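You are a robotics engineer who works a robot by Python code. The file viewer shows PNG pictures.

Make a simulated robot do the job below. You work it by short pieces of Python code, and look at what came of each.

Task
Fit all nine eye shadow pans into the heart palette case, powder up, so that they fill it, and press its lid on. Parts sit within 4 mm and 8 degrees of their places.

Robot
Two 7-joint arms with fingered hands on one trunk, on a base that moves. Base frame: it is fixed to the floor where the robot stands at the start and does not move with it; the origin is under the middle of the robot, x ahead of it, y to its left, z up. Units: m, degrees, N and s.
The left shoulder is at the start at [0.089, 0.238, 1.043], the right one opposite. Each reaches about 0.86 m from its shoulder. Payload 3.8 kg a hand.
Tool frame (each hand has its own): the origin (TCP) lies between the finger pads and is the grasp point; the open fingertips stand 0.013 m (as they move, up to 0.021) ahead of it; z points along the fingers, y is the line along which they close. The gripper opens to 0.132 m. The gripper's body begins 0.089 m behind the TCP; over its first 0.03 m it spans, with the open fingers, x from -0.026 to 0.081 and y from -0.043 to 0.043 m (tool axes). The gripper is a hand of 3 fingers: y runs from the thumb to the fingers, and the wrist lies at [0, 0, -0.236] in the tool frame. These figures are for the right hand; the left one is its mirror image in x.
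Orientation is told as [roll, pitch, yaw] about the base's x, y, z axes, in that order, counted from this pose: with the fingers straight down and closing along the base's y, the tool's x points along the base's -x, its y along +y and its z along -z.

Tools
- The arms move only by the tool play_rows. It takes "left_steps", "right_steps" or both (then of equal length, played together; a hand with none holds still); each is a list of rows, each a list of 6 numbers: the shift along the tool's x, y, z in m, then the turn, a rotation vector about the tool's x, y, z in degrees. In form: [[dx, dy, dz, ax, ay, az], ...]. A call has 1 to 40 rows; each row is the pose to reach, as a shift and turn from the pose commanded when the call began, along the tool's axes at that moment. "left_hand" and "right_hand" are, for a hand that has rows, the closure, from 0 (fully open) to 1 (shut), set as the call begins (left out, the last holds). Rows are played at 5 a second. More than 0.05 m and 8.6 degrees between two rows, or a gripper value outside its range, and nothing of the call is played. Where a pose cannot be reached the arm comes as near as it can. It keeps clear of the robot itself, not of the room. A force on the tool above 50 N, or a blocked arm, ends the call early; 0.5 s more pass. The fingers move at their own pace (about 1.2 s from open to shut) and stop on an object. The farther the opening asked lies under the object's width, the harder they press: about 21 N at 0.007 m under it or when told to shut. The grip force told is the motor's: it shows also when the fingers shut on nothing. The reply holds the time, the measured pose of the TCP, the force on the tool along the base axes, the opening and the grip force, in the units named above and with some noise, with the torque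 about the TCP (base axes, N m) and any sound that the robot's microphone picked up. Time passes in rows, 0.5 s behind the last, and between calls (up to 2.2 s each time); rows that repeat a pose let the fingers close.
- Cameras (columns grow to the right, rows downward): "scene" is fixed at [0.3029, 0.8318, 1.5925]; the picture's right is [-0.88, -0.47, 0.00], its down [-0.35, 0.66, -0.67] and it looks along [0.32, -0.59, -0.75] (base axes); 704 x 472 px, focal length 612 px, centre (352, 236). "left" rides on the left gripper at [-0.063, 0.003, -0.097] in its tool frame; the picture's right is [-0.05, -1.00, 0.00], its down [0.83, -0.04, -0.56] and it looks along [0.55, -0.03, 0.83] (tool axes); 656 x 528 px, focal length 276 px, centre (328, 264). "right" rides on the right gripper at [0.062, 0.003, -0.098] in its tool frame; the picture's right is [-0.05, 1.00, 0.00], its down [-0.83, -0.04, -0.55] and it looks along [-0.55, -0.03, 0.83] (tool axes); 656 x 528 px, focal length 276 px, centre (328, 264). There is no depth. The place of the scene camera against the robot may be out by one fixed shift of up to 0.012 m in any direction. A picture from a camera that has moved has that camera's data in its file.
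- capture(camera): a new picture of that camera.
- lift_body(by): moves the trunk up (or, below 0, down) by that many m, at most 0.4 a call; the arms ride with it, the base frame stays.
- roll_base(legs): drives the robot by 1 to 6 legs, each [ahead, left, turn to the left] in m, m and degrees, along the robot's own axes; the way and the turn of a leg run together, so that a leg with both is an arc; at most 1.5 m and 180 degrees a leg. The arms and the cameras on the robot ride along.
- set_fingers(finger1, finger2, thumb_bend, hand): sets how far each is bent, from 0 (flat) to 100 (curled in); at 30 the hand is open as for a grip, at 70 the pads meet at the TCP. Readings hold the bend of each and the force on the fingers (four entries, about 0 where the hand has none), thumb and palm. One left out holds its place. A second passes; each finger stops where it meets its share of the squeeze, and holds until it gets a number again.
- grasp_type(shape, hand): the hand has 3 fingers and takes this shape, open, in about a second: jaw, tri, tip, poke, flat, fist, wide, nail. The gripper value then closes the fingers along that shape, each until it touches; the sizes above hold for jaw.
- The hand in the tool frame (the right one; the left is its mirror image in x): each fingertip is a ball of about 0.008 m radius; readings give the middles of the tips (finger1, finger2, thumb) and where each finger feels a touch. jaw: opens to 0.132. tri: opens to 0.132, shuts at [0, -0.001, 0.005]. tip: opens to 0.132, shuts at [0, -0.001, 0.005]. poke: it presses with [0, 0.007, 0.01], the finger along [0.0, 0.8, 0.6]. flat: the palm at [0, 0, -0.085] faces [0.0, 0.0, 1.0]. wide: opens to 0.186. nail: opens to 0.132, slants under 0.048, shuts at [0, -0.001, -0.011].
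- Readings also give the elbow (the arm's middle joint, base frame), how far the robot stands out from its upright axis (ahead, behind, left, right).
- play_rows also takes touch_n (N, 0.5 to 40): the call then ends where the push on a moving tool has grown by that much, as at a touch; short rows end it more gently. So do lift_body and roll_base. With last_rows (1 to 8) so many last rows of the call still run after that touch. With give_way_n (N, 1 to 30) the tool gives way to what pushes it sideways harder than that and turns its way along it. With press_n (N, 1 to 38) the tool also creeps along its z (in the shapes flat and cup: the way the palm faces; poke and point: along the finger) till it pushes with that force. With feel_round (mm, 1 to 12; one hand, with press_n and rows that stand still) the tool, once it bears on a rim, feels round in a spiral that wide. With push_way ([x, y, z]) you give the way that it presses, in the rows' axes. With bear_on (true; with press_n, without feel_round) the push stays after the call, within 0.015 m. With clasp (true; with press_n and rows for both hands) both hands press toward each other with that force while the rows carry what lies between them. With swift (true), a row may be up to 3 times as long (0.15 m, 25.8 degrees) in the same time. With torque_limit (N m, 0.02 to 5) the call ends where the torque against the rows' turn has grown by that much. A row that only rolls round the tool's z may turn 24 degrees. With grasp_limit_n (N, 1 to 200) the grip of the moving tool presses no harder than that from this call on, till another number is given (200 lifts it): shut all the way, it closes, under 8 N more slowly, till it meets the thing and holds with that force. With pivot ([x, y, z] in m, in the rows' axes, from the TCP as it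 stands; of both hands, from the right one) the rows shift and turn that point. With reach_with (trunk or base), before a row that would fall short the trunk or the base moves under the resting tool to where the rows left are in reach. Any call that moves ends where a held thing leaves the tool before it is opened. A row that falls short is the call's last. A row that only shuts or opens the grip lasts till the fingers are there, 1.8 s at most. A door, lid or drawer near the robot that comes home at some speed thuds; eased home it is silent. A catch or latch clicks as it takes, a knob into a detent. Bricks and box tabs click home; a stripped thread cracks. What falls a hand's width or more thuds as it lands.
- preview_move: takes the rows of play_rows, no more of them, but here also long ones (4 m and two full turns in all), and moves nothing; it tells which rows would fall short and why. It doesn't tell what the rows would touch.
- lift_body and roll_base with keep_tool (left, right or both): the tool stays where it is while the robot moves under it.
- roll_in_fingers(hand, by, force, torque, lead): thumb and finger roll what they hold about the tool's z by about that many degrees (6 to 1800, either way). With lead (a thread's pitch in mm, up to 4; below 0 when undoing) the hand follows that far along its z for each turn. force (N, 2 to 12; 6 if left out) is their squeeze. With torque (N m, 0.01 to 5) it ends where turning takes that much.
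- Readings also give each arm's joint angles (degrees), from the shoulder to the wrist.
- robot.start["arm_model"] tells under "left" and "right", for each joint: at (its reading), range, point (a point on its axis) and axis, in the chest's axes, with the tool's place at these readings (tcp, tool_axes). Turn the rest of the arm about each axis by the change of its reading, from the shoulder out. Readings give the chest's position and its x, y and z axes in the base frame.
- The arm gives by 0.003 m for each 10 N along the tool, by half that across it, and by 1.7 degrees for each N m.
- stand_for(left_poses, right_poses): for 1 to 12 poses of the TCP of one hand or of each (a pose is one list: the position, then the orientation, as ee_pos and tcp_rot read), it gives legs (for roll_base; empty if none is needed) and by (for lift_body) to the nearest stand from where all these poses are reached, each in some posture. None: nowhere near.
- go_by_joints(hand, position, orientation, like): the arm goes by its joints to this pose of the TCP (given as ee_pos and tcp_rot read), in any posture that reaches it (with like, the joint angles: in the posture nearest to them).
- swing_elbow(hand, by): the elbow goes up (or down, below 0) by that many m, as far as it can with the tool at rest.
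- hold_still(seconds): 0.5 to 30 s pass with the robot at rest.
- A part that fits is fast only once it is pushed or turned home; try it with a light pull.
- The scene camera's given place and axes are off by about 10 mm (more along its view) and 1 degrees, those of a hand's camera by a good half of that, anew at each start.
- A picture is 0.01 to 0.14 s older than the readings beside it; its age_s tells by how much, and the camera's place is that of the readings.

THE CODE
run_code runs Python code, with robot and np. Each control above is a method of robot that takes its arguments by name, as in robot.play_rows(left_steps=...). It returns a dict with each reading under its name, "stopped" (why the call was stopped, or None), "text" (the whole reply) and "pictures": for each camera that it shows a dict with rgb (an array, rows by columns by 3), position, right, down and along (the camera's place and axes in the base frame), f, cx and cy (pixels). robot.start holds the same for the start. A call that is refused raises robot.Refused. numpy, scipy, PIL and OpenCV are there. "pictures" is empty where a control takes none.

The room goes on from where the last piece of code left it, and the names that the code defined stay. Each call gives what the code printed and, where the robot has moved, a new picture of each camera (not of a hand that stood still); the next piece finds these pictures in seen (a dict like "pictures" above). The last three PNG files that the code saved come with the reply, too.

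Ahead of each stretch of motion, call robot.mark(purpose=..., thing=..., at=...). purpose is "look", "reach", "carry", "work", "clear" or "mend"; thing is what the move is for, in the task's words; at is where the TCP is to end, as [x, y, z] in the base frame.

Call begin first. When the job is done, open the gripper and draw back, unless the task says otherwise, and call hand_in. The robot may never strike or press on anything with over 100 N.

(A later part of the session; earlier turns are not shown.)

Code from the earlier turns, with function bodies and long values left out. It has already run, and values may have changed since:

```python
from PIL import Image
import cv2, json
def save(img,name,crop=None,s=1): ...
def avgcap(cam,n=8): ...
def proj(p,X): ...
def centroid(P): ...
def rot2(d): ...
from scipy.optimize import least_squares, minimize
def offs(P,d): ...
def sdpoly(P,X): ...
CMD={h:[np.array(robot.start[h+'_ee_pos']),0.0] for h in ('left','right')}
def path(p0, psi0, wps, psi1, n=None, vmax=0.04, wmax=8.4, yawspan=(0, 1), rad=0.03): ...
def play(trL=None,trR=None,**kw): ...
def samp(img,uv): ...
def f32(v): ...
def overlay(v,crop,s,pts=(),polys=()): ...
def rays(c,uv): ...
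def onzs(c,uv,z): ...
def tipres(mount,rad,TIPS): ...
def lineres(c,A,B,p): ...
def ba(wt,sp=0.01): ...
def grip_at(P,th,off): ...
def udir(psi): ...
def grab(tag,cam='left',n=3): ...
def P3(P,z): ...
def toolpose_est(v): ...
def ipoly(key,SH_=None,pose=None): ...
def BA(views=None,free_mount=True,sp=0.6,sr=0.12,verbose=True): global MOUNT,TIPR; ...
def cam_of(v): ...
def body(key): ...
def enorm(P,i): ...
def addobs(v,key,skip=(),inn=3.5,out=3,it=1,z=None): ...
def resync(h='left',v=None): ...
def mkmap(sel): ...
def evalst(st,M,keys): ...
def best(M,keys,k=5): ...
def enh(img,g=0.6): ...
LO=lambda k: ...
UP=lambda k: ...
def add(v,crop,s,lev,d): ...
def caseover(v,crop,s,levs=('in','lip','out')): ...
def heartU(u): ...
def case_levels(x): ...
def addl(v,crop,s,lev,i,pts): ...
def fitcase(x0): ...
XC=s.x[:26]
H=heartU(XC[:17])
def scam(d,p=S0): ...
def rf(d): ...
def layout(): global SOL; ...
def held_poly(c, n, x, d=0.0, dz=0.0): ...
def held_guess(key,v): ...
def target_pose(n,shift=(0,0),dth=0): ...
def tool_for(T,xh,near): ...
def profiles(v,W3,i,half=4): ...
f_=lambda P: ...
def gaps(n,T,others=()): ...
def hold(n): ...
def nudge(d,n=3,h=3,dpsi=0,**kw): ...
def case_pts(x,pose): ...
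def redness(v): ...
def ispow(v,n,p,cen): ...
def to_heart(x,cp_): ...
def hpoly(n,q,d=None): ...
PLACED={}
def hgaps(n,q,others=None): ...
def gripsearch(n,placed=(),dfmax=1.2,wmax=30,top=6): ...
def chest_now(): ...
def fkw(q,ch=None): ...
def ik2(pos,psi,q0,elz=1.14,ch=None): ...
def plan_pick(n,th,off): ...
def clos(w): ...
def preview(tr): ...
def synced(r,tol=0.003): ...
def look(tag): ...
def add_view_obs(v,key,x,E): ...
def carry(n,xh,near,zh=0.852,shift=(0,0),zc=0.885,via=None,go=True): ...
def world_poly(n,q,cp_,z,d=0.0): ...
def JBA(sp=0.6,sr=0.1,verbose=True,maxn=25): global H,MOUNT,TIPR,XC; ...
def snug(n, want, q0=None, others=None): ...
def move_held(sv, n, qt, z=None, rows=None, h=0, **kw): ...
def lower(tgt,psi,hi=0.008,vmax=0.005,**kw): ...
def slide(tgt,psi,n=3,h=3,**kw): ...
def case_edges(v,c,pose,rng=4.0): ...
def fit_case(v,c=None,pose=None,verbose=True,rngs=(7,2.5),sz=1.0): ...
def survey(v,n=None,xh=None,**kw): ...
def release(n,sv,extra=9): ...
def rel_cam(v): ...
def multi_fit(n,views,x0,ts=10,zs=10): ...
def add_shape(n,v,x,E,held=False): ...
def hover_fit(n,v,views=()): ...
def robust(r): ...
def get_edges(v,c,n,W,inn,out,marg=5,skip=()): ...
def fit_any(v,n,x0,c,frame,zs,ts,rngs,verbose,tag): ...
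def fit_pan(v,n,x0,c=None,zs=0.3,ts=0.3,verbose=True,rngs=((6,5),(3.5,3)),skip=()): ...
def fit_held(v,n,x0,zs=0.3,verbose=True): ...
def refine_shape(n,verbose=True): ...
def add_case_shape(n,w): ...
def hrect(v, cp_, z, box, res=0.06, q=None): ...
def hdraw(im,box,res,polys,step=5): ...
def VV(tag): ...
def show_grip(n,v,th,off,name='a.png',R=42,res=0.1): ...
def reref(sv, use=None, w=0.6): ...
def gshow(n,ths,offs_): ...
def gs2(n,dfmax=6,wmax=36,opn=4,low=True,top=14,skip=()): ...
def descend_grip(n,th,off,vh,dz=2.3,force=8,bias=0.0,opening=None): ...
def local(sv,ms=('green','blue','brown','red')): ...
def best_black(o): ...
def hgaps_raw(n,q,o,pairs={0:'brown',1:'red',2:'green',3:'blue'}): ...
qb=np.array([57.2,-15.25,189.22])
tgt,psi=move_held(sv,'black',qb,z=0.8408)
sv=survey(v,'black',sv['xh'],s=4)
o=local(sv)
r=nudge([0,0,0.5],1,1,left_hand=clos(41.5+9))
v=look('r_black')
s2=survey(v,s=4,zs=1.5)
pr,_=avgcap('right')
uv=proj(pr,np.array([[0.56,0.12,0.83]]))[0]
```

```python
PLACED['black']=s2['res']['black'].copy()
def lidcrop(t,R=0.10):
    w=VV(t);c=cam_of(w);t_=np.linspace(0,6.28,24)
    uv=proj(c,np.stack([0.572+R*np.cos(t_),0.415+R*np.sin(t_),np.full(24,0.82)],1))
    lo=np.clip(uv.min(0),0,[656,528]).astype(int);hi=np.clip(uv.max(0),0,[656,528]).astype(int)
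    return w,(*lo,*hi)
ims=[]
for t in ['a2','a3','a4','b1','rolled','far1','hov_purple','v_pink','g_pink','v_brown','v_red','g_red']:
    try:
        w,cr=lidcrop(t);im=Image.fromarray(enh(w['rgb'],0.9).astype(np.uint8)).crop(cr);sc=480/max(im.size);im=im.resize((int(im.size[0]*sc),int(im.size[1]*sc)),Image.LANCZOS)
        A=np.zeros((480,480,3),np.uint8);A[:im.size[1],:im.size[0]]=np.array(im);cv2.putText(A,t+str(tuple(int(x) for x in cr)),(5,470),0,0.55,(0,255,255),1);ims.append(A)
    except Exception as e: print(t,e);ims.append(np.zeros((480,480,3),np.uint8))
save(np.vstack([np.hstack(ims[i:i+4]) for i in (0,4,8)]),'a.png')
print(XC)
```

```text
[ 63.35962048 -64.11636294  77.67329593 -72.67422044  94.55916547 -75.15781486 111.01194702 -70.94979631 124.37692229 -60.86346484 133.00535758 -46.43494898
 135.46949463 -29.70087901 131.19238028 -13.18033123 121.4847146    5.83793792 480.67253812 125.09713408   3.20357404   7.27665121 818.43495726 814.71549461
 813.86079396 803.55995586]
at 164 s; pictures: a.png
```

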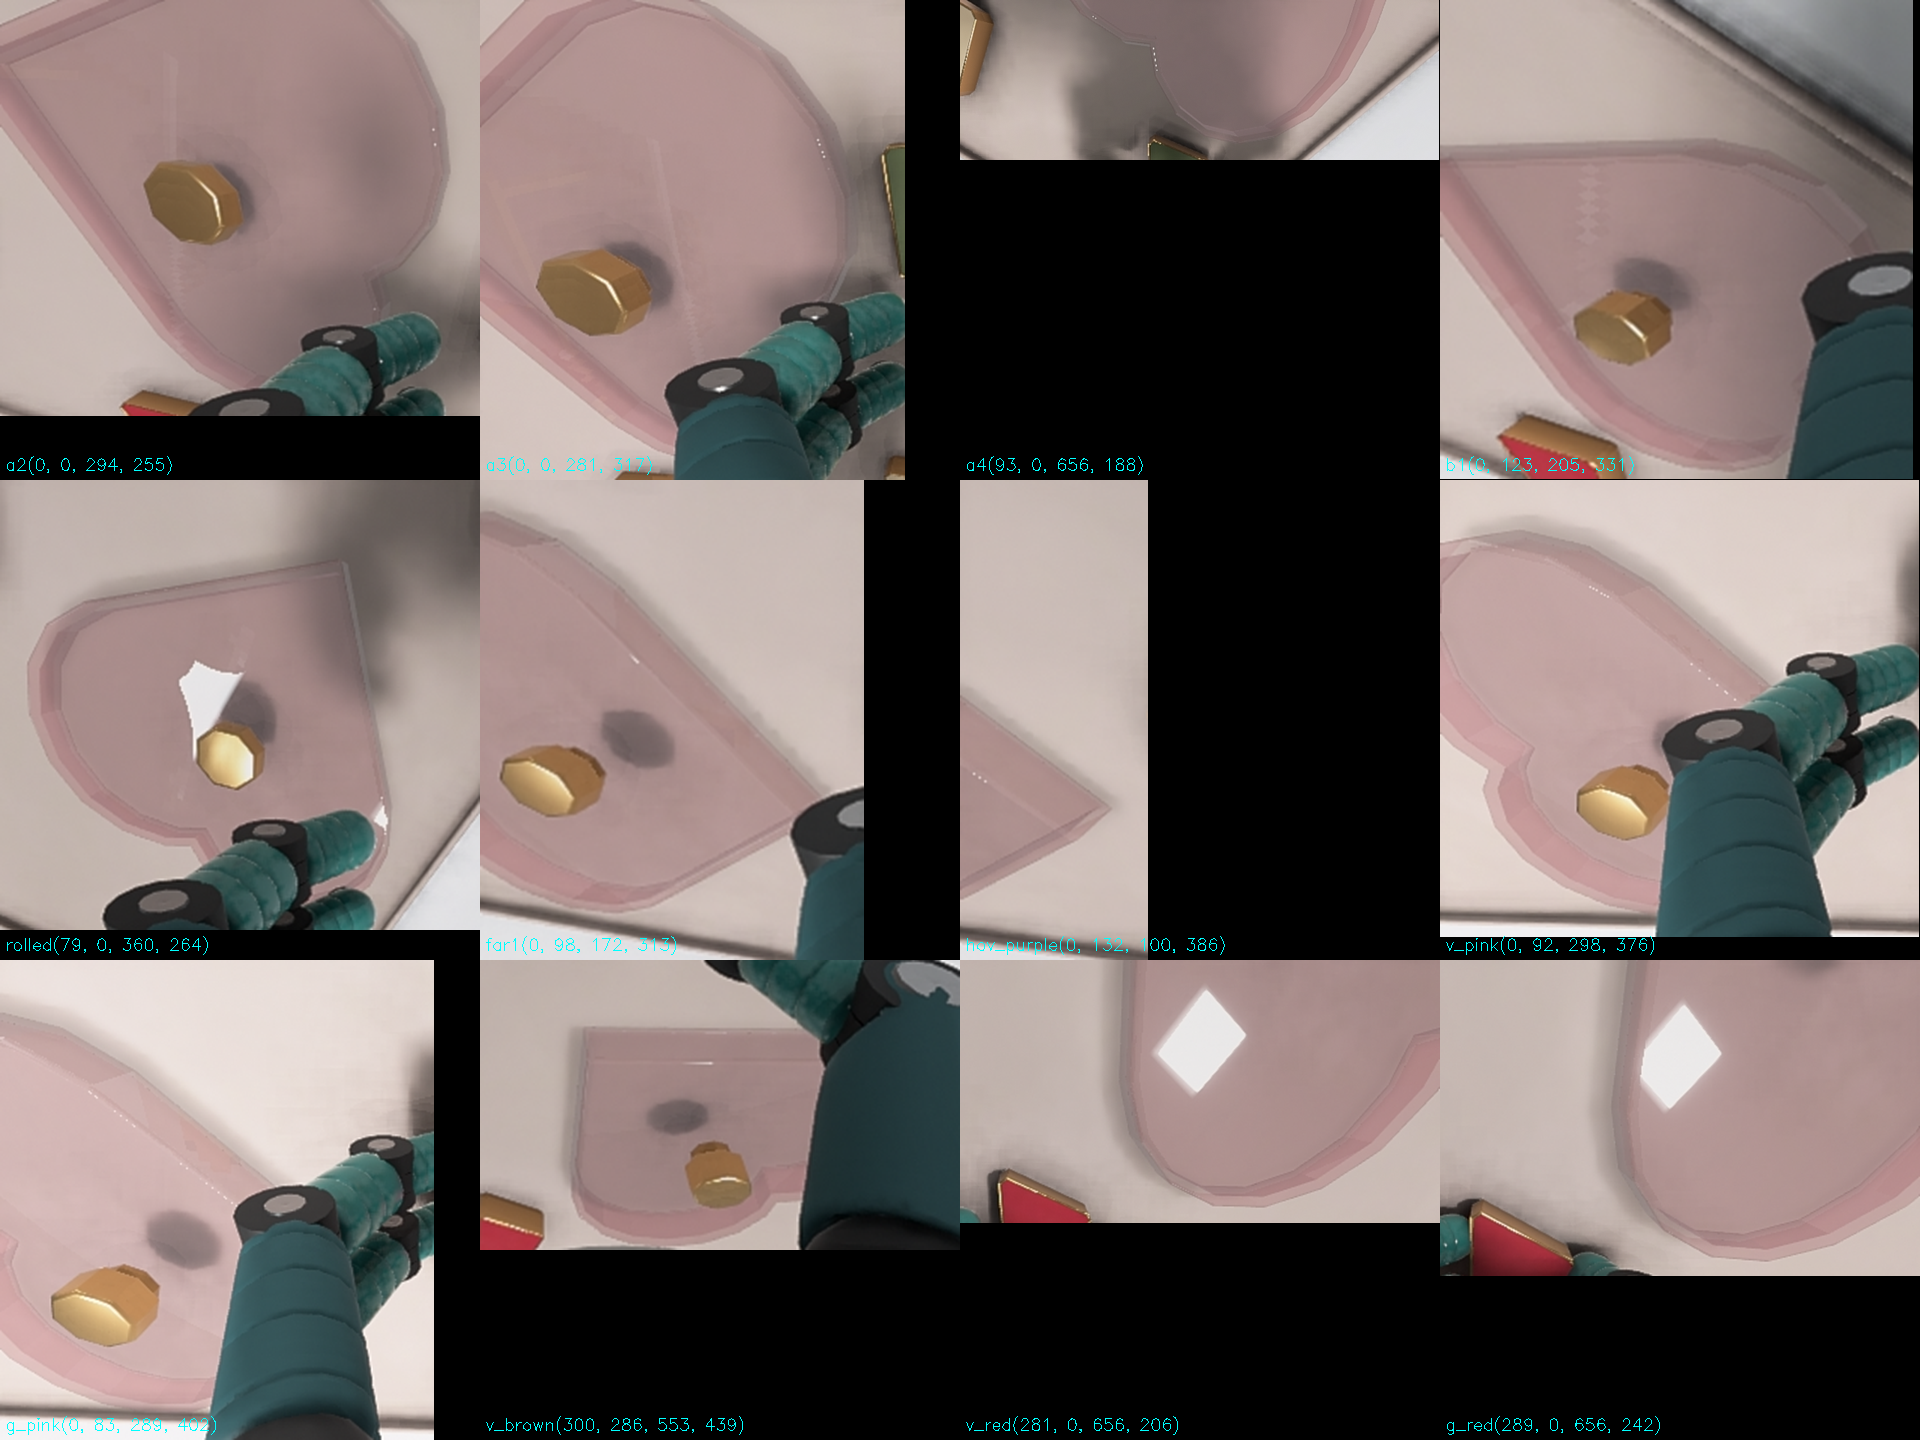

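```python
from scipy.spatial import ConvexHull
from skimage import measure as _m
```

```text
Traceback (most recent call last):
  File "code132", line 2, in <module>
    from skimage import measure as _m
ModuleNotFoundError: No module named 'skimage'
at 164 s; pictures: none, as the robot has not moved
```

```python
from scipy.spatial import ConvexHull
def knob_contour(w,c,K=(0.567,0.415,0.835),R=0.03):
    uv=proj(c,np.array([K]))[0];d=(np.array(K)-c['position'])@c['along'];r=int(c['f']*R/d*1.3)+4
    x0,y0=max(int(uv[0])-r,0),max(int(uv[1])-r,0);im=np.asarray(w['rgb']).astype(np.float32)[y0:int(uv[1])+r,x0:int(uv[0])+r]
    S=4;big=cv2.resize(im,None,fx=S,fy=S,interpolation=cv2.INTER_CUBIC)
    g=(big[...,1]-big[...,2])/(big.sum(-1)/3+10)
    m=(g>0.14).astype(np.uint8);m=cv2.morphologyEx(m,cv2.MORPH_CLOSE,np.ones((13,13),np.uint8))
    cs,_=cv2.findContours(m,cv2.RETR_EXTERNAL,cv2.CHAIN_APPROX_NONE);cn=max(cs,key=cv2.contourArea)[:,0,:]
    # drop points next to teal/dark fingers
    teal=(big[...,1]>big[...,0]*0.97)|(big.sum(-1)<190);teal=cv2.dilate(teal.astype(np.uint8),np.ones((21,21),np.uint8))
    cn=cn[teal[cn[:,1],cn[:,0]]==0];cn=cn[(cn[:,0]>2)&(cn[:,1]>2)&(cn[:,0]<m.shape[1]-3)&(cn[:,1]<m.shape[0]-3)]
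    return (cn[::6]+0.5)/S+[x0,y0]
def octa(x,y,r,a,zs):
    t=np.radians(a+22.5+45*np.arange(8));P=np.stack([x+r*np.cos(t),y+r*np.sin(t)],1)
    return np.vstack([np.column_stack([P,np.full(8,z)]) for z in zs])/1000
def hullpoly(uv): return uv[ConvexHull(uv).vertices]
def knob_polys(c,k,d=(0,0,0)):
    x,y,a,R,z1,z2,rs,z0,bev=k;x+=d[0];y+=d[1]
    A=np.vstack([octa(x,y,R,a,[z1+d[2],z2-bev+d[2]]),octa(x,y,R-bev,a,[z2+d[2]])])
    return hullpoly(proj(c,A)),hullpoly(proj(c,octa(x,y,rs,a,[z0+d[2],z1+d[2]])))
KV=[];
for t in ['a2','a3','b1','rolled','far1','v_pink','g_pink','v_brown']:
    w=VV(t);c=cam_of(w);KV.append((t,w,c,knob_contour(w,c)))
best=None
for a0 in (0,15,30):
    k0=np.array([567,415,a0,11,828,840,8,822,0.5])
    def rf(y):
        out=[]
        for j,(t,w,c,p) in enumerate(KV):
            d=y[9+3*j:12+3*j];A,B=knob_polys(c,y[:9],d);out+=[robust(np.minimum(sdpoly(A,p),sdpoly(B,p))/0.5)*np.sqrt(12/len(p)),d/[1.2,1.2,0.8]]
        return np.concatenate(out+[[(y[8]-0.5)/0.3]])
    s=least_squares(rf,np.concatenate([k0,np.zeros(3*len(KV))]))
    print(round(s.cost,1),s.x[:9].round(2))
    if best is None or s.cost<best.cost: best=s
KN=best.x[:9];print(best.x[9:].reshape(-1,3).round(1))
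ims=[]
for j,(t,w,c,p) in enumerate(KV):
    A,B=knob_polys(c,KN,best.x[9+3*j:12+3*j]);m=A.mean(0).astype(int);cr=(max(m[0]-45,0),max(m[1]-45,0),max(m[0]-45,0)+90,max(m[1]-45,0)+90)
    ims.append(overlay(w,cr,4,[p],[A,B]))
save(np.vstack([np.hstack(ims[:4]),np.hstack(ims[4:8])]),'a.png')
```

```text
10.9 [566.61 416.32  -7.77  12.62 828.37 839.87   8.82 822.16   0.51]
10.9 [566.61 416.32  37.23  12.62 828.37 839.87   8.82 822.16   0.51]
10.9 [566.61 416.32  37.23  12.62 828.37 839.87   8.82 822.16   0.51]
[[ 0.3 -0.8 -0.1]
 [ 0.4 -1.   0.3]
 [ 0.8  0.3  0. ]
 [ 0.2  0.4 -0. ]
 [-0.5  0.6 -0.3]
 [ 0.5 -0.8  0.5]
 [-1.4  1.1 -0.4]
 [-0.2  0.1 -0. ]]
at 164 s; pictures: a.png
```

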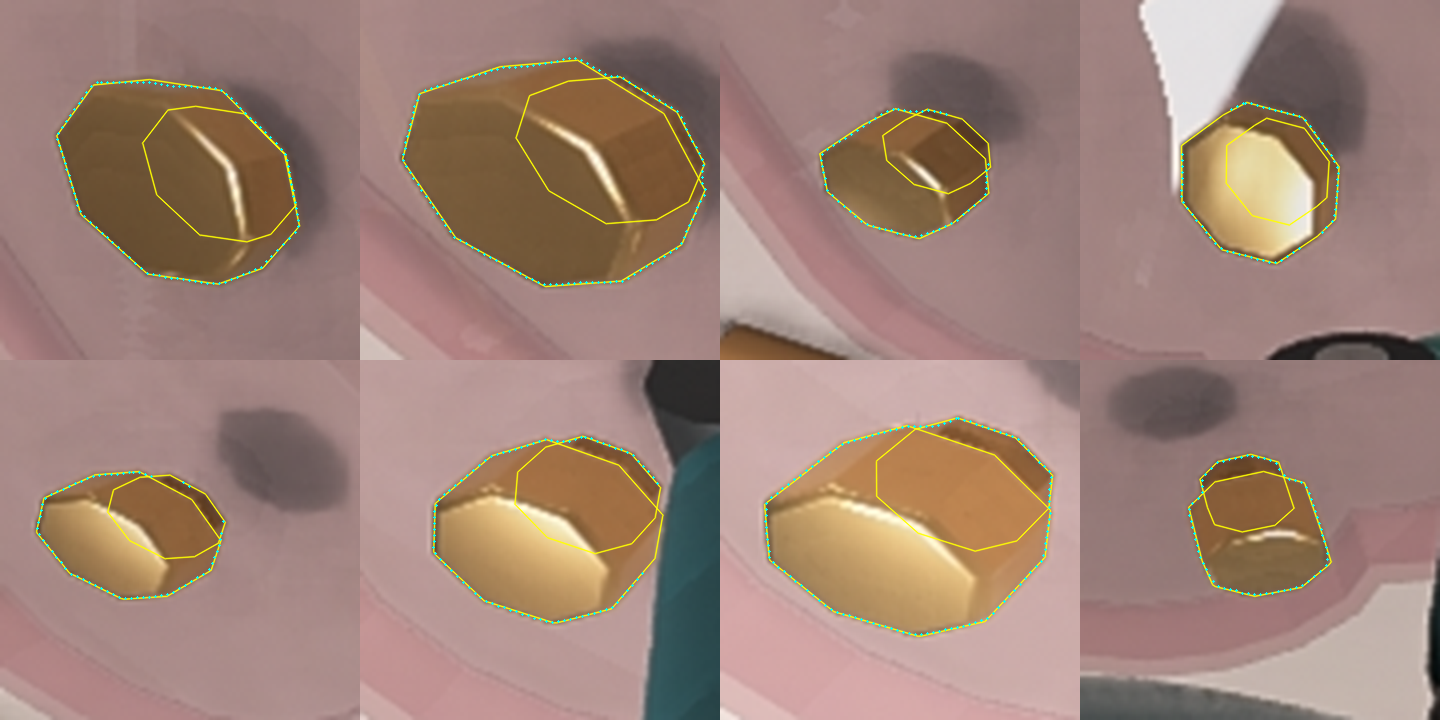

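```python
def lidfeat(w):
    if 'lf' not in w:
        im=np.asarray(w['rgb']).astype(np.float32)+3
        w['lf']=np.dstack([np.log(im[...,0]/im[...,1]),np.log(im[...,2]/im[...,1]),np.log(im.sum(-1)/3)]).astype(np.float32)
    return w['lf']
def lid_levels(pose,L,zb):
    # pose: knob x,y,axis angle ; L: kx,ky,d,h
    P=(offs(H,L[2])-L[:2])@rot2(pose[2]).T+pose[:2]
    return P3(P,zb/1000),P3(P,(zb+L[3])/1000)
def lid_edges(w,c,B,T,rng=6,thr=0.05,skip=(8,9)):
    F=lidfeat(w);E=[];s=np.arange(-rng-2,rng+2.01,0.1)
    for i in range(18):
        j=(i+1)%18;e=B[j]-B[i];nn=np.array([e[1],-e[0],0]);nn/=np.linalg.norm(nn)
        face=nn@(c['position']-B[i]);lv=0 if face>0 else 1;W=(B,T)[lv]
        if min((W[i]-c['position'])@c['along'],(W[j]-c['position'])@c['along'])<0.02: continue
        a,b=proj(c,W[i]),proj(c,W[j]);Ln=np.linalg.norm(b-a)
        if Ln<8 or Ln>900: continue
        ee=(b-a)/Ln;n2=np.array([ee[1],-ee[0]]);o=proj(c,(W[i]+W[j])/2+nn*0.002)-proj(c,(W[i]+W[j])/2)
        if n2@o<0:n2=-n2
        uv=a+np.arange(3,Ln-3,1.5)[:,None]*ee;uv=uv[(uv[:,0]>rng+3)&(uv[:,1]>rng+3)&(uv[:,0]<656-rng-3)&(uv[:,1]<528-rng-3)]
        if len(uv)<2: continue
        pr=samp(F,uv[:,None,:]+s[None,:,None]*n2);f=pr[...,0]+pr[...,1]*0.5
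        g=f[:,:-24]-f[:,24:];k=g.argmax(1);ok=(g.max(1)>thr)&(k>3)&(k<g.shape[1]-4)&(pr[...,0].min(1)>-0.03)&(pr[...,2].min(1)>np.log(75))&(pr[...,0].max(1)<0.5)
        if ok.sum()>=2:
            gg=np.clip(g-0.6*g.max(1,keepdims=True),0,None);kk=(gg*s[12:-12]).sum(1)/np.maximum(gg.sum(1),1e-9)
            E.append((lv,i,(uv+kk[:,None]*n2)[ok]))
    return E
LV=[(t,VV(t),cam_of(VV(t))) for t in ['a2','a3','b1','rolled','far1','v_pink','g_pink','v_brown','v_red','g_red','a4']]
nk=len(KV);y=np.concatenate([KN,[194.7,77,0,7.3,16],best.x[9:],np.zeros(3*(len(LV)-nk))])
def parts(y,j):
    d=y[14+3*j:17+3*j];return lid_levels(np.array([y[0]+d[0],y[1]+d[1],y[9]]),y[10:14],806.1+d[2])
for rng in (12,7,4,3):
    EE=[lid_edges(w,c,*parts(y,j),rng) for j,(t,w,c) in enumerate(LV)]
    def rf(y):
        out=[]
        for j,(t,w,c) in enumerate(LV):
            d=y[14+3*j:17+3*j];W=parts(y,j)
            out+=[robust(lineres(c,W[l][i],W[l][(i+1)%18],p)/0.5)*np.sqrt(min(1,(8 if i in(0,17) else 3)/len(p))) for l,i,p in EE[j]]+[d/[1.2,1.2,0.8]]
            if j<nk: p=KV[j][3];A,B=knob_polys(c,y[:9],d);out.append(robust(np.minimum(sdpoly(A,p),sdpoly(B,p))/0.5)*np.sqrt(12/len(p)))
        return np.concatenate(out+[[(y[8]-0.5)/0.3]])
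    s=least_squares(rf,y);y=s.x;print(rng,round(s.cost,1),y[:14].round(2))
YL=y.copy();ims=[]
for j,(t,w,c) in enumerate(LV):
    if t in('a2','rolled','v_pink','v_red'):
        W=parts(y,j);cr={'a2':(0,0,320,300),'rolled':(60,0,380,300),'v_pink':(0,90,320,390),'v_red':(336,0,656,300)}[t]
        ims.append(overlay(w,cr,2,[e[2] for e in EE[j]],[proj(c,W[0]),proj(c,W[1])]))
save(np.vstack([np.hstack(ims[:2]),np.hstack(ims[2:])]),'a.png');print(centroid(H),centroid(offs(H,7.3)))
```

```text
12 471.0 [566.46 415.97  37.76  12.65 829.07 840.5    8.93 823.04   0.47 194.78  72.78   0.23   6.13  15.13]
7 542.5 [565.88 415.9   38.01  12.61 828.93 840.63   8.84 822.97   0.58 194.33  73.08  -0.29   6.31  15.08]
4 401.4 [565.55 415.52  38.04  12.63 828.22 840.09   8.94 822.3    0.69 194.4   73.22   0.17   6.8   14.69]
3 296.6 [565.53 415.79  38.17  12.62 828.16 839.88   8.97 822.21   0.65 194.43  72.97   0.11   6.84  15.09]
[80.25901478 -0.        ] [80.16057235  0.        ]
at 164 s; pictures: a.png
```

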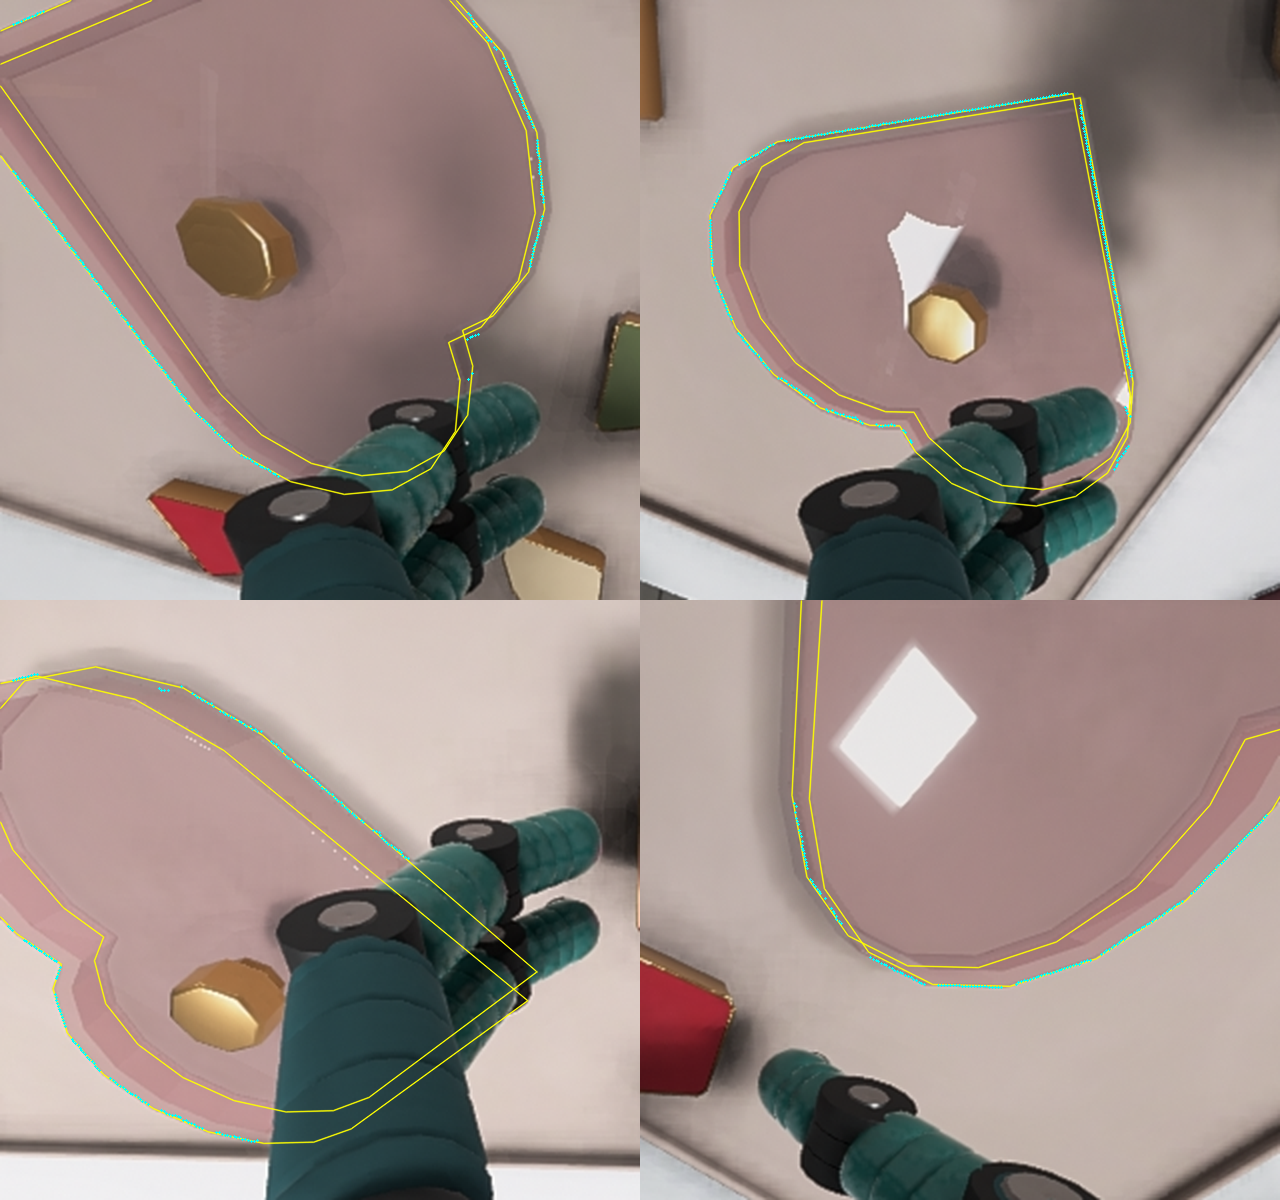

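```python
psi=194.4-22.5-135-90;K=np.array([566.1,416.0]);xy=(K-1.55*udir(psi))/1000;print(psi,xy)
p=CMD['left'][0]
tr=path(*CMD['left'],[[p[0],p[1],0.888],[*xy,0.888],[*xy,0.862]],psi,yawspan=(0.15,0.9),vmax=0.04)
if preview(tr):
    robot.mark(purpose='reach',thing='lid',at=[*map(float,xy),0.837])
    r=play(tr+[tr[-1]],left_hand=clos(37));synced(r)
    vh=look('v_lid')
```

```text
-53.099999999999994 [0.56486049 0.41506935]
13 rows: every row is in reach
t 167.4 stopped None | pos [0.5635, 0.416, 0.8627] rot [-0.1, -0.1, -52.9] F [-0.3, -0.2, 0.2] open 0.036 grip 0.0
   tips [[-0.011, 0.0256, 0.0046], [0.0118, 0.0274, 0.0058], [0.001, -0.0277, 0.0037]] ff [0.1, 0.0, 0.0, 0.0, 0.0, 0.0] q [120.3, 110.3, -91.2, 129.5, -78.3, 80.4, -91.3] elbow [0.3572, 0.6291, 1.1386]
   > left joints allow a turn about the tool's z of: [80.0, -260.0]
   > stops so far: 1
cam-cmd [-0.9  1.   1.4] [-0.16 -0.    0.11] ee-cmd [-1.4  0.9  0.7]
at 167 s; pictures: scene, left
```

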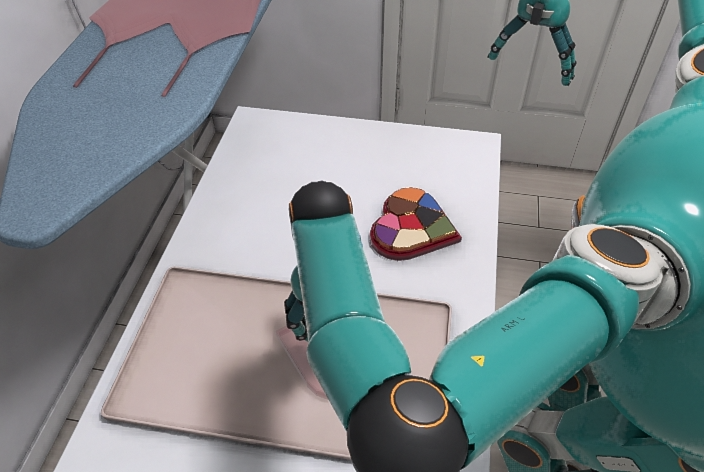

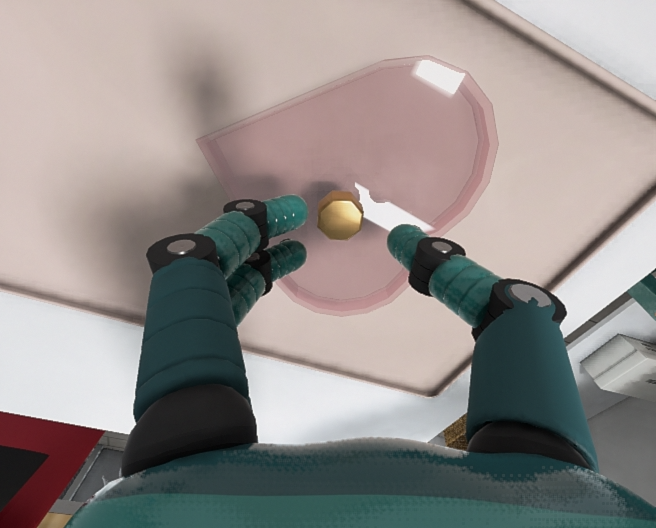

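```python
LID=YL[10:14].copy();KN=YL[:9].copy()
def fit_lid_tray(w,p0,L,rngs=(7,4,3),freeL=False):
    c=cam_of(w);y=np.array([*p0,0.0,*L]);y0=y.copy();kp=knob_contour(w,c,(p0[0]/1000,p0[1]/1000,0.835),0.02)
    for rng in rngs:
        E=lid_edges(w,c,*lid_levels(y[:3],y[4:],806.1+y[3]),rng)
        def rf(y):
            W=lid_levels(y[:3],y[4:],806.1+y[3]);k=KN.copy();k[:2]=y[:2];k[2]=y[2]-22.5;A,B=knob_polys(c,k,(0,0,y[3]))
            return np.concatenate([robust(lineres(c,W[l][i],W[l][(i+1)%18],p)/0.4)*np.sqrt(min(1,(10 if i in(0,17) else 4)/len(p))) for l,i,p in E]+[robust(np.minimum(sdpoly(A,kp),sdpoly(B,kp))/0.4)*np.sqrt(15/len(kp)),(y-y0)/[9,9,9,0.8,*([1,0.3,0.5,0.7] if freeL else [0.01]*4)]])
        s=least_squares(rf,y);y=s.x
    print('lid',y.round(2),'cost',round(s.cost,1),[(i,len(p)) for l,i,p in E])
    W=lid_levels(y[:3],y[4:],806.1+y[3]);k=KN.copy();k[:2]=y[:2];k[2]=y[2]-22.5
    save(overlay(w,(180,40,520,330),4,[e[2] for e in E]+[kp],[proj(c,W[0]),proj(c,W[1]),*knob_polys(c,k,(0,0,y[3]))]),'a.png');return y
yl=fit_lid_tray(vh,[566.1,416,194.4],LID,freeL=True)
ps,_=avgcap('scene');save(overlay(dict(rgb=enh(ps['rgb'],0.8)),(360,175,470,270),9),'b.png')
pr,_=avgcap('right');uv=proj(pr,np.array([[0.56,0.12,0.83]]))[0]
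save(overlay(dict(rgb=enh(pr['rgb'],0.7)),(int(uv[0])-80,int(uv[1])-55,int(uv[0])+80,int(uv[1])+45),7),'c.png');PR_open=pr;PS_open=ps
```

```text
lid [566.76 416.15 195.96   0.75  72.7   -0.57   5.88  15.07] cost 116.5 [(0, 43), (1, 12), (2, 13), (3, 14), (4, 12), (5, 13), (6, 8), (10, 19), (11, 12), (12, 8), (13, 23), (14, 23), (15, 25), (16, 25), (17, 32)]
at 167 s; pictures: a.png, b.png, c.png
```

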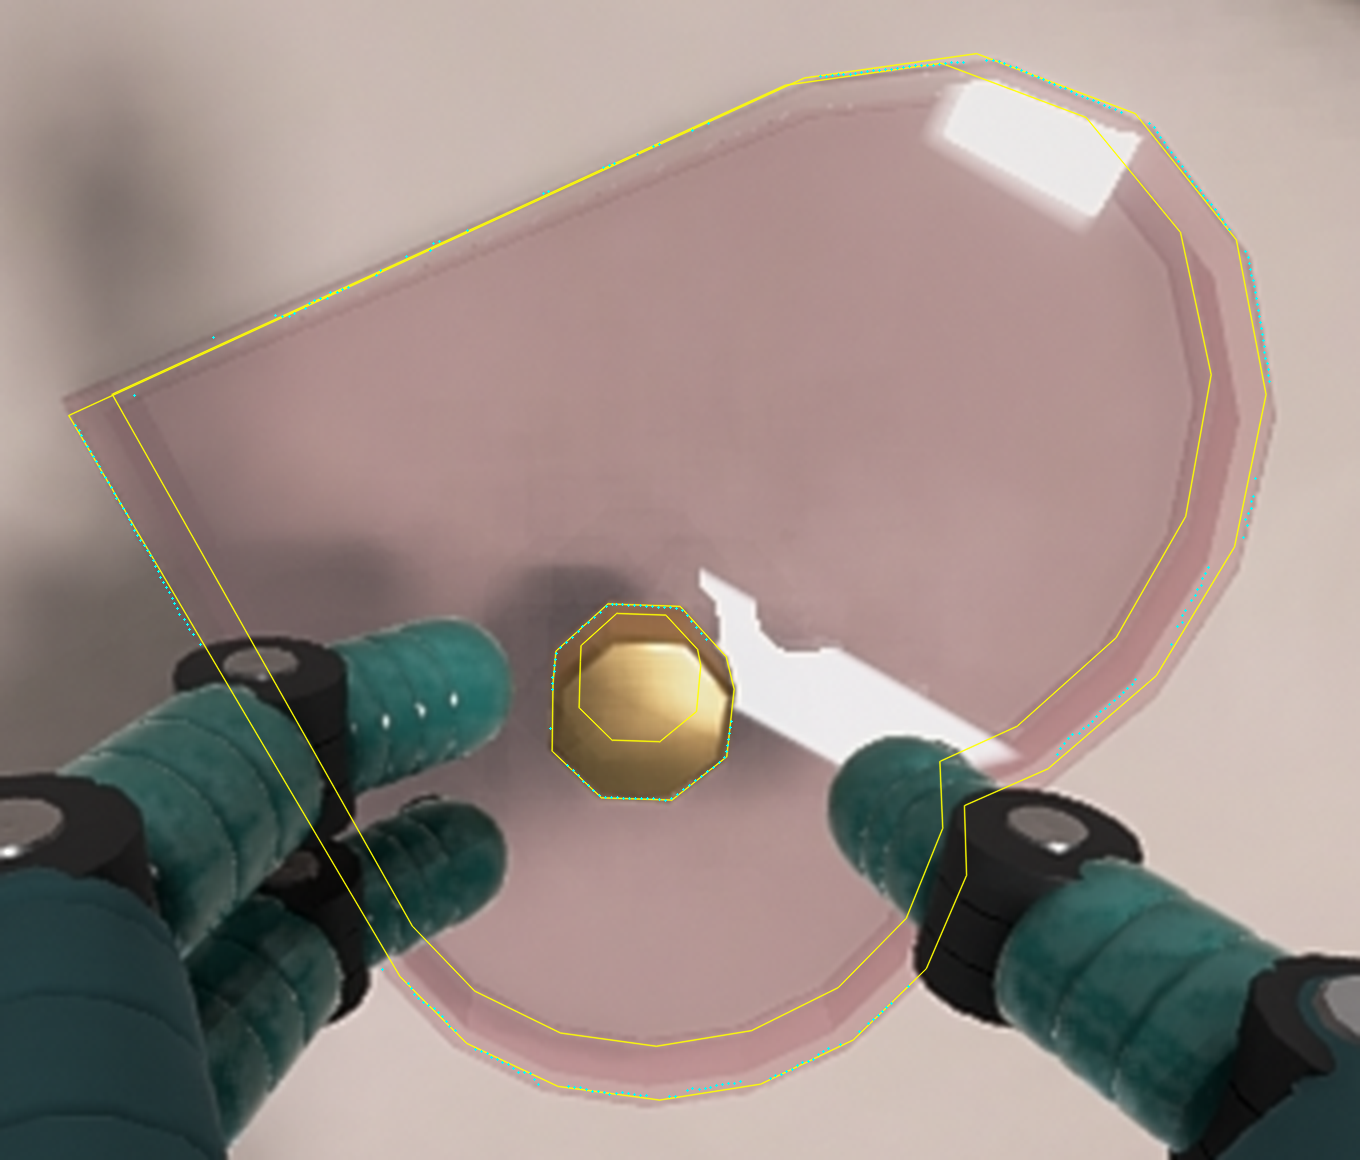

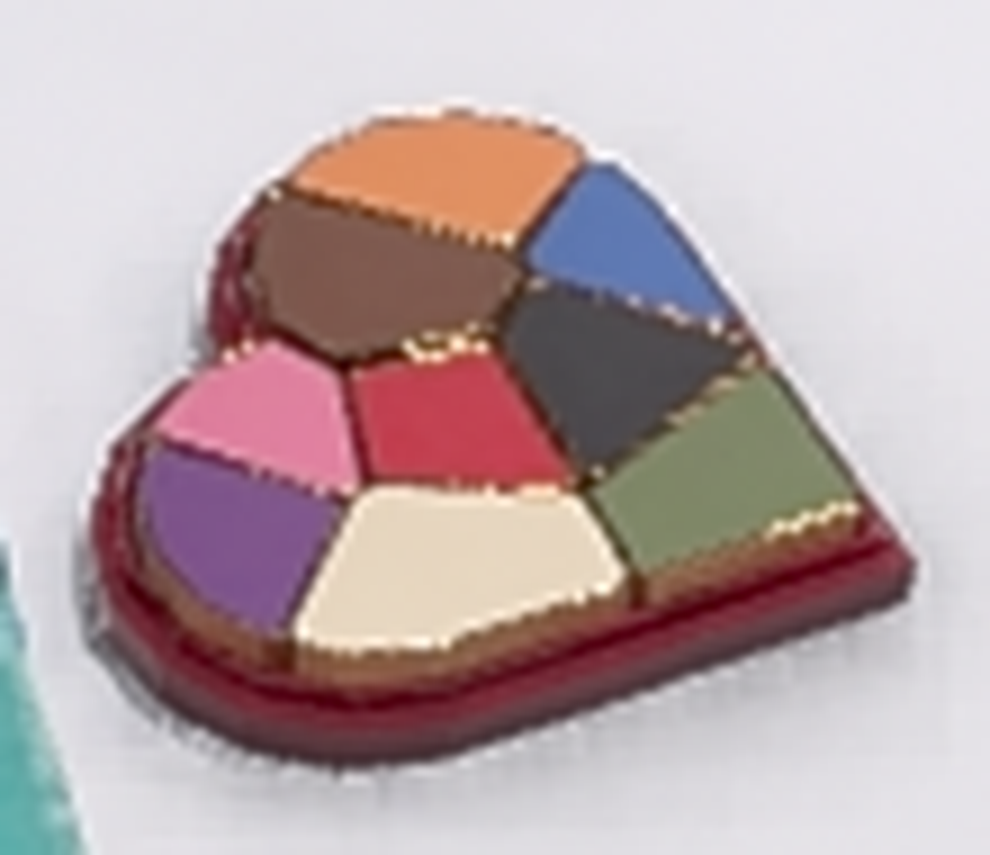

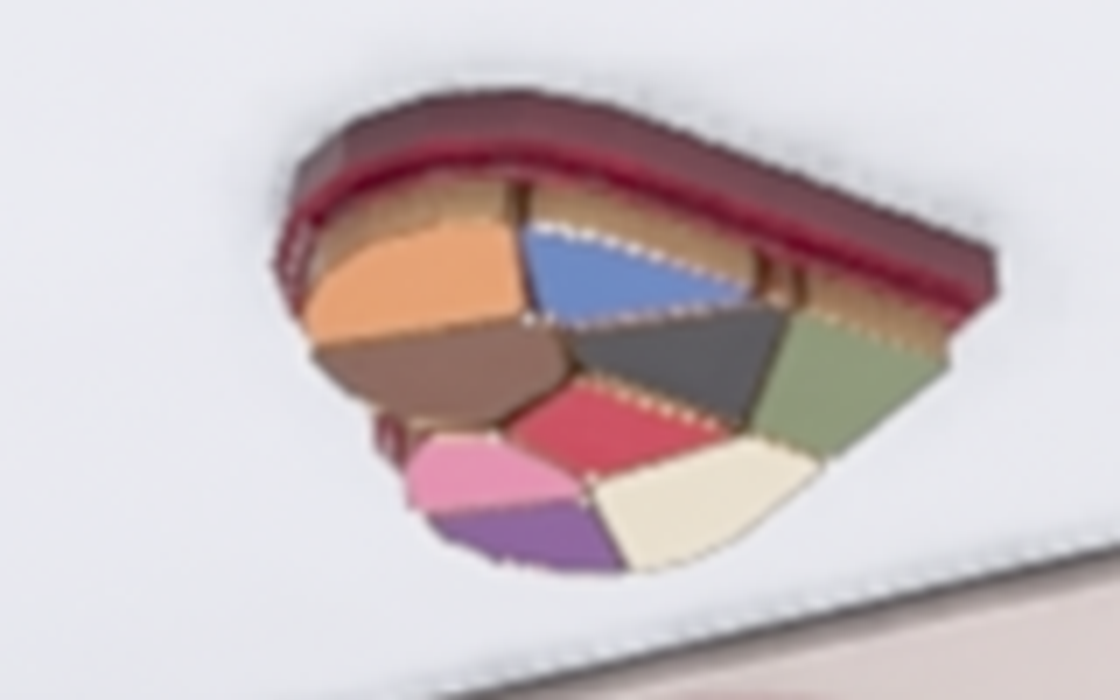

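```python
def lid_edges(w,c,B,T,rng=6,thr=0.035,skip=(),dark=70):
    F=lidfeat(w);G=np.dstack([np.log(np.asarray(w['rgb']).astype(np.float32)[...,1]+3)]*3).astype(np.float32);E=[];s=np.arange(-rng-3,rng+3.01,0.1)
    for i in range(18):
        if i in skip: continue
        j=(i+1)%18;e=B[j]-B[i];nn=np.array([e[1],-e[0],0]);nn/=np.linalg.norm(nn)
        face=nn@(c['position']-B[i]);lv=0 if face>0 else 1;W=(B,T)[lv]
        if min((W[i]-c['position'])@c['along'],(W[j]-c['position'])@c['along'])<0.02: continue
        a,b=proj(c,W[i]),proj(c,W[j]);Ln=np.linalg.norm(b-a)
        if Ln<8 or Ln>900: continue
        ee=(b-a)/Ln;n2=np.array([ee[1],-ee[0]]);o=proj(c,(W[i]+W[j])/2+nn*0.002)-proj(c,(W[i]+W[j])/2)
        if n2@o<0:n2=-n2
        uv=a+np.arange(3,Ln-3,1.5)[:,None]*ee;uv=uv[(uv[:,0]>rng+4)&(uv[:,1]>rng+4)&(uv[:,0]<656-rng-4)&(uv[:,1]<528-rng-4)]
        if len(uv)<2: continue
        X=uv[:,None,:]+s[None,:,None]*n2;pr=samp(F,X);f=np.mean([samp(G,X+k*ee)[...,0] for k in(-1,0,1)],0)
        g=f[:,14:]-f[:,:-14];g=g-np.median(g,1,keepdims=True);ss=s[7:-7];P=[]
        for q in range(len(uv)):
            if pr[q,:,0].min()<-0.04 or pr[q,:,2].min()<np.log(dark): continue
            m=(np.abs(ss)<=rng);gq=g[q];pk=[k for k in np.nonzero(m)[0] if gq[k]>=gq[k-5:k+6].max() and gq[k]>max(thr,0.4*gq[m].max())]
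            if not pk: continue
            k=pk[-1];wt=np.clip(gq[k-8:k+9]-0.5*gq[k],0,None);P.append(uv[q]+n2*(wt@ss[k-8:k+9])/wt.sum())
        if len(P)>=2: E.append((lv,i,np.array(P)))
    return E
yl=fit_lid_tray(vh,[566.4,416,194.6],[73,0,7.2,16],freeL=True)
# joint refit over earlier views
y=YL.copy();y[12]=7.2;y[13]=16
for rng in (5,3,2.5):
    EE=[lid_edges(w,c,*parts(y,j),rng) for j,(t,w,c) in enumerate(LV)]
    def rf(y):
        out=[]
        for j,(t,w,c) in enumerate(LV):
            d=y[14+3*j:17+3*j];W=parts(y,j)
            out+=[robust(lineres(c,W[l][i],W[l][(i+1)%18],p)/0.5)*np.sqrt(min(1,(8 if i in(0,17) else 3)/len(p))) for l,i,p in EE[j]]+[d/[1.2,1.2,0.8]]
            if j<nk: p=KV[j][3];A,B=knob_polys(c,y[:9],d);out.append(robust(np.minimum(sdpoly(A,p),sdpoly(B,p))/0.5)*np.sqrt(12/len(p)))
        return np.concatenate(out+[[(y[8]-0.5)/0.3]])
    s=least_squares(rf,y);y=s.x;print(rng,round(s.cost,1),y[:14].round(2))
YL=y.copy()
```

```text
lid [566.49 416.51 194.46  -0.14  72.43  -0.17   7.32  15.5 ] cost 4.5 [(0, 36), (1, 13), (2, 14), (3, 14), (4, 14), (5, 14), (6, 14), (10, 21), (11, 22), (12, 23), (13, 23), (14, 24), (15, 25), (16, 26), (17, 122)]
5 369.1 [566.38 415.98  37.    12.53 829.64 840.94   8.73 823.46   0.39 194.49  72.39  -0.06   6.94  16.45]
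3 207.0 [566.3  415.85  37.18  12.52 829.71 841.05   8.72 823.52   0.44 194.45  72.34  -0.     6.93  16.48]
2.5 185.7 [566.33 415.84  37.16  12.52 829.73 841.07   8.72 823.52   0.44 194.43  72.35  -0.02   6.94  16.49]
at 167 s; pictures: a.png
```

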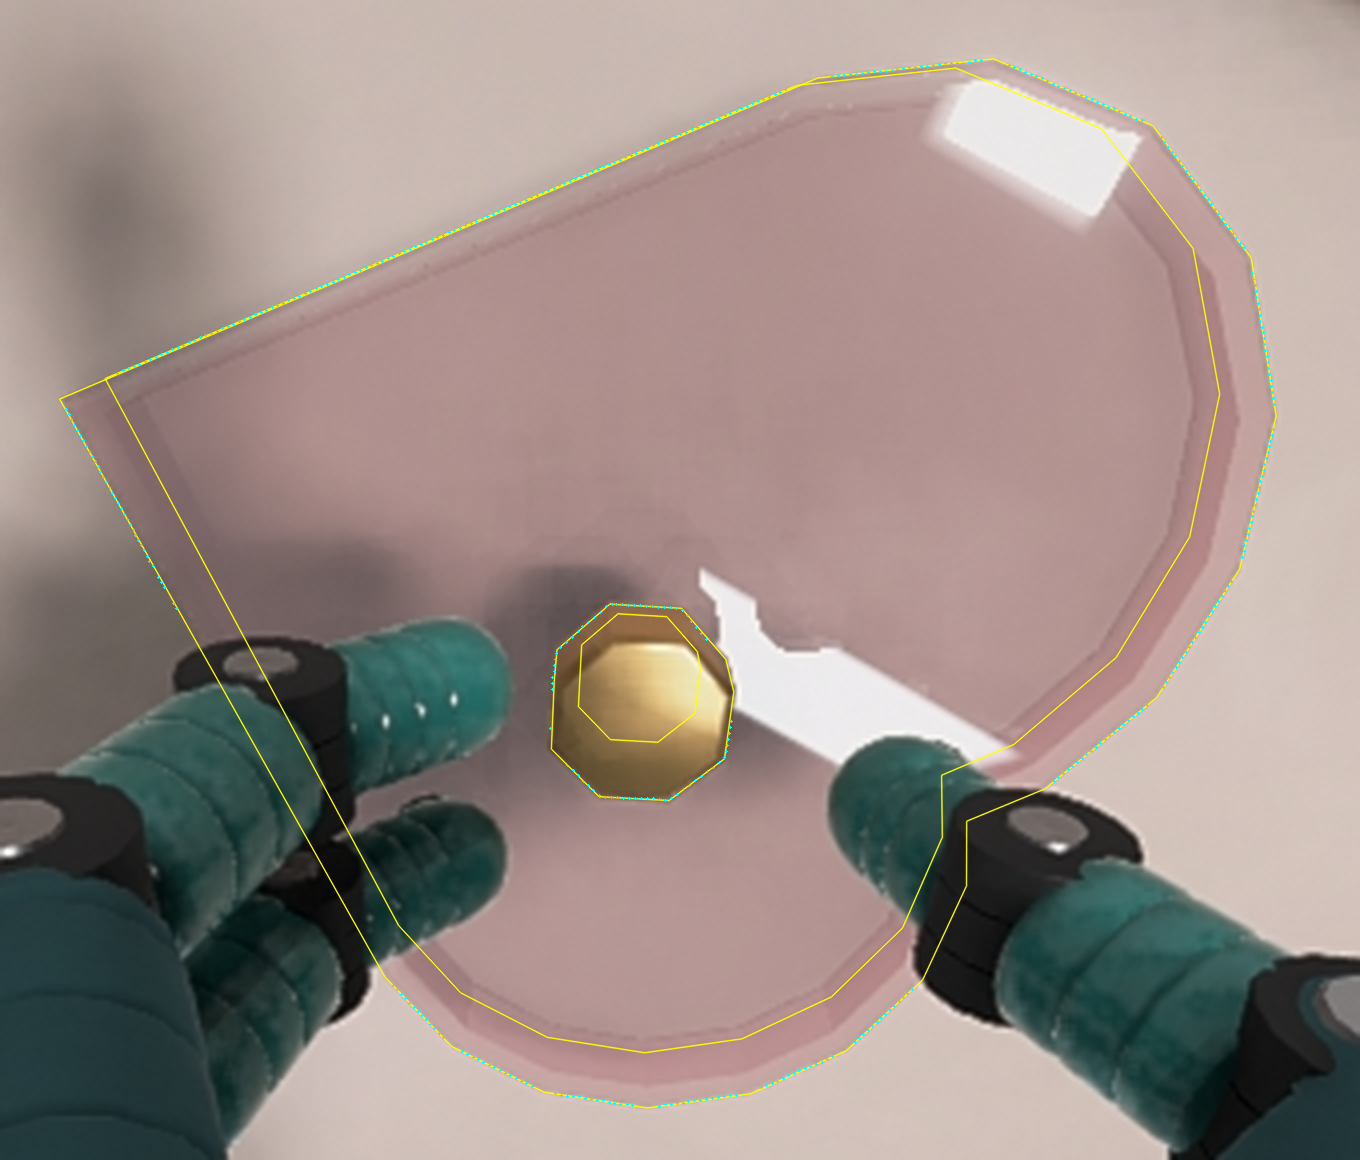

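```python
LID=np.array([72.4,0.0,7.3,15.8]);yl=fit_lid_tray(vh,yl[:3],LID)
psi=yl[2]-22.5-135-90;c=cam_of(vh);o=c['P']-vh['cmd'][0]
tgt=np.array([*(yl[:2]-1.55*udir(psi))/1000,0.8385+yl[3]/1000])-o;p=CMD['left'][0];print(o,tgt,psi)
r=play(path(*CMD['left'],[[tgt[0],tgt[1],p[2]-0.008],tgt],psi,n=4,yawspan=(0,0.6),rad=0.004),touch_n=4)
if r['stopped'] is not None: resync()
else:
    r=play(hold(1),left_hand=1.0,grasp_limit_n=16)
    vg=look('g_lid')
```

```text
lid [566.55 416.37 194.47  -0.36  72.4   -0.     7.3   15.8 ] cost 8.9 [(0, 37), (1, 13), (2, 14), (3, 14), (4, 14), (5, 14), (6, 14), (10, 21), (11, 22), (12, 23), (13, 23), (14, 24), (15, 25), (16, 26), (17, 122)]
[-0.00056218  0.00047502  0.00052646] [0.56587301 0.41495971 0.83761101] -53.03228130773442
t 169.0 stopped None | pos [0.5668, 0.4153, 0.8385] rot [-0.1, -0.1, -52.9] F [-1.0, 1.3, 0.4] open 0.036 grip 0.2
   tips [[-0.011, 0.0256, 0.0046], [0.0118, 0.0274, 0.0058], [0.001, -0.0277, 0.0037]] ff [0.0, 0.0, 0.1, 0.1, 0.1, 0.0] q [117.0, 109.3, -92.9, 129.6, -81.4, 76.3, -90.7] elbow [0.3663, 0.628, 1.1401]
   > left joints allow a turn about the tool's z of: [80.0, -260.0]
   > stops so far: 1
t 170.3 stopped None | pos [0.5669, 0.4154, 0.8385] rot [-0.1, -0.1, -52.9] F [-0.5, 0.0, 0.0] open 0.0171 grip 12.1
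   tips [[-0.0121, 0.0157, 0.0045], [0.0117, 0.015, 0.0053], [0.0003, -0.0178, 0.0043]] ff [3.9, 4.8, 0.0, 0.1, 9.0, 0.0] q [117.0, 109.3, -92.9, 129.6, -81.4, 76.3, -90.7] elbow [0.3663, 0.628, 1.1401]
   > left_mean force: [-0.12, 0.25, 0.06]
   > left_touch: [[-0.0074, 0.011, 0.0044], [0.0075, 0.0111, 0.0072], [0.0003, -0.0124, 0.0043]]
   > right_mean force: [0.11, 0.13, 0.12]
   > left joints allow a turn about the tool's z of: [80.0, -260.0]
   > stops so far: 1
cam-cmd [-0.4  0.   0.1] [-0.14 -0.01  0.12] ee-cmd [1.  0.4 0.9]
at 170 s; pictures: scene, left, a.png
```

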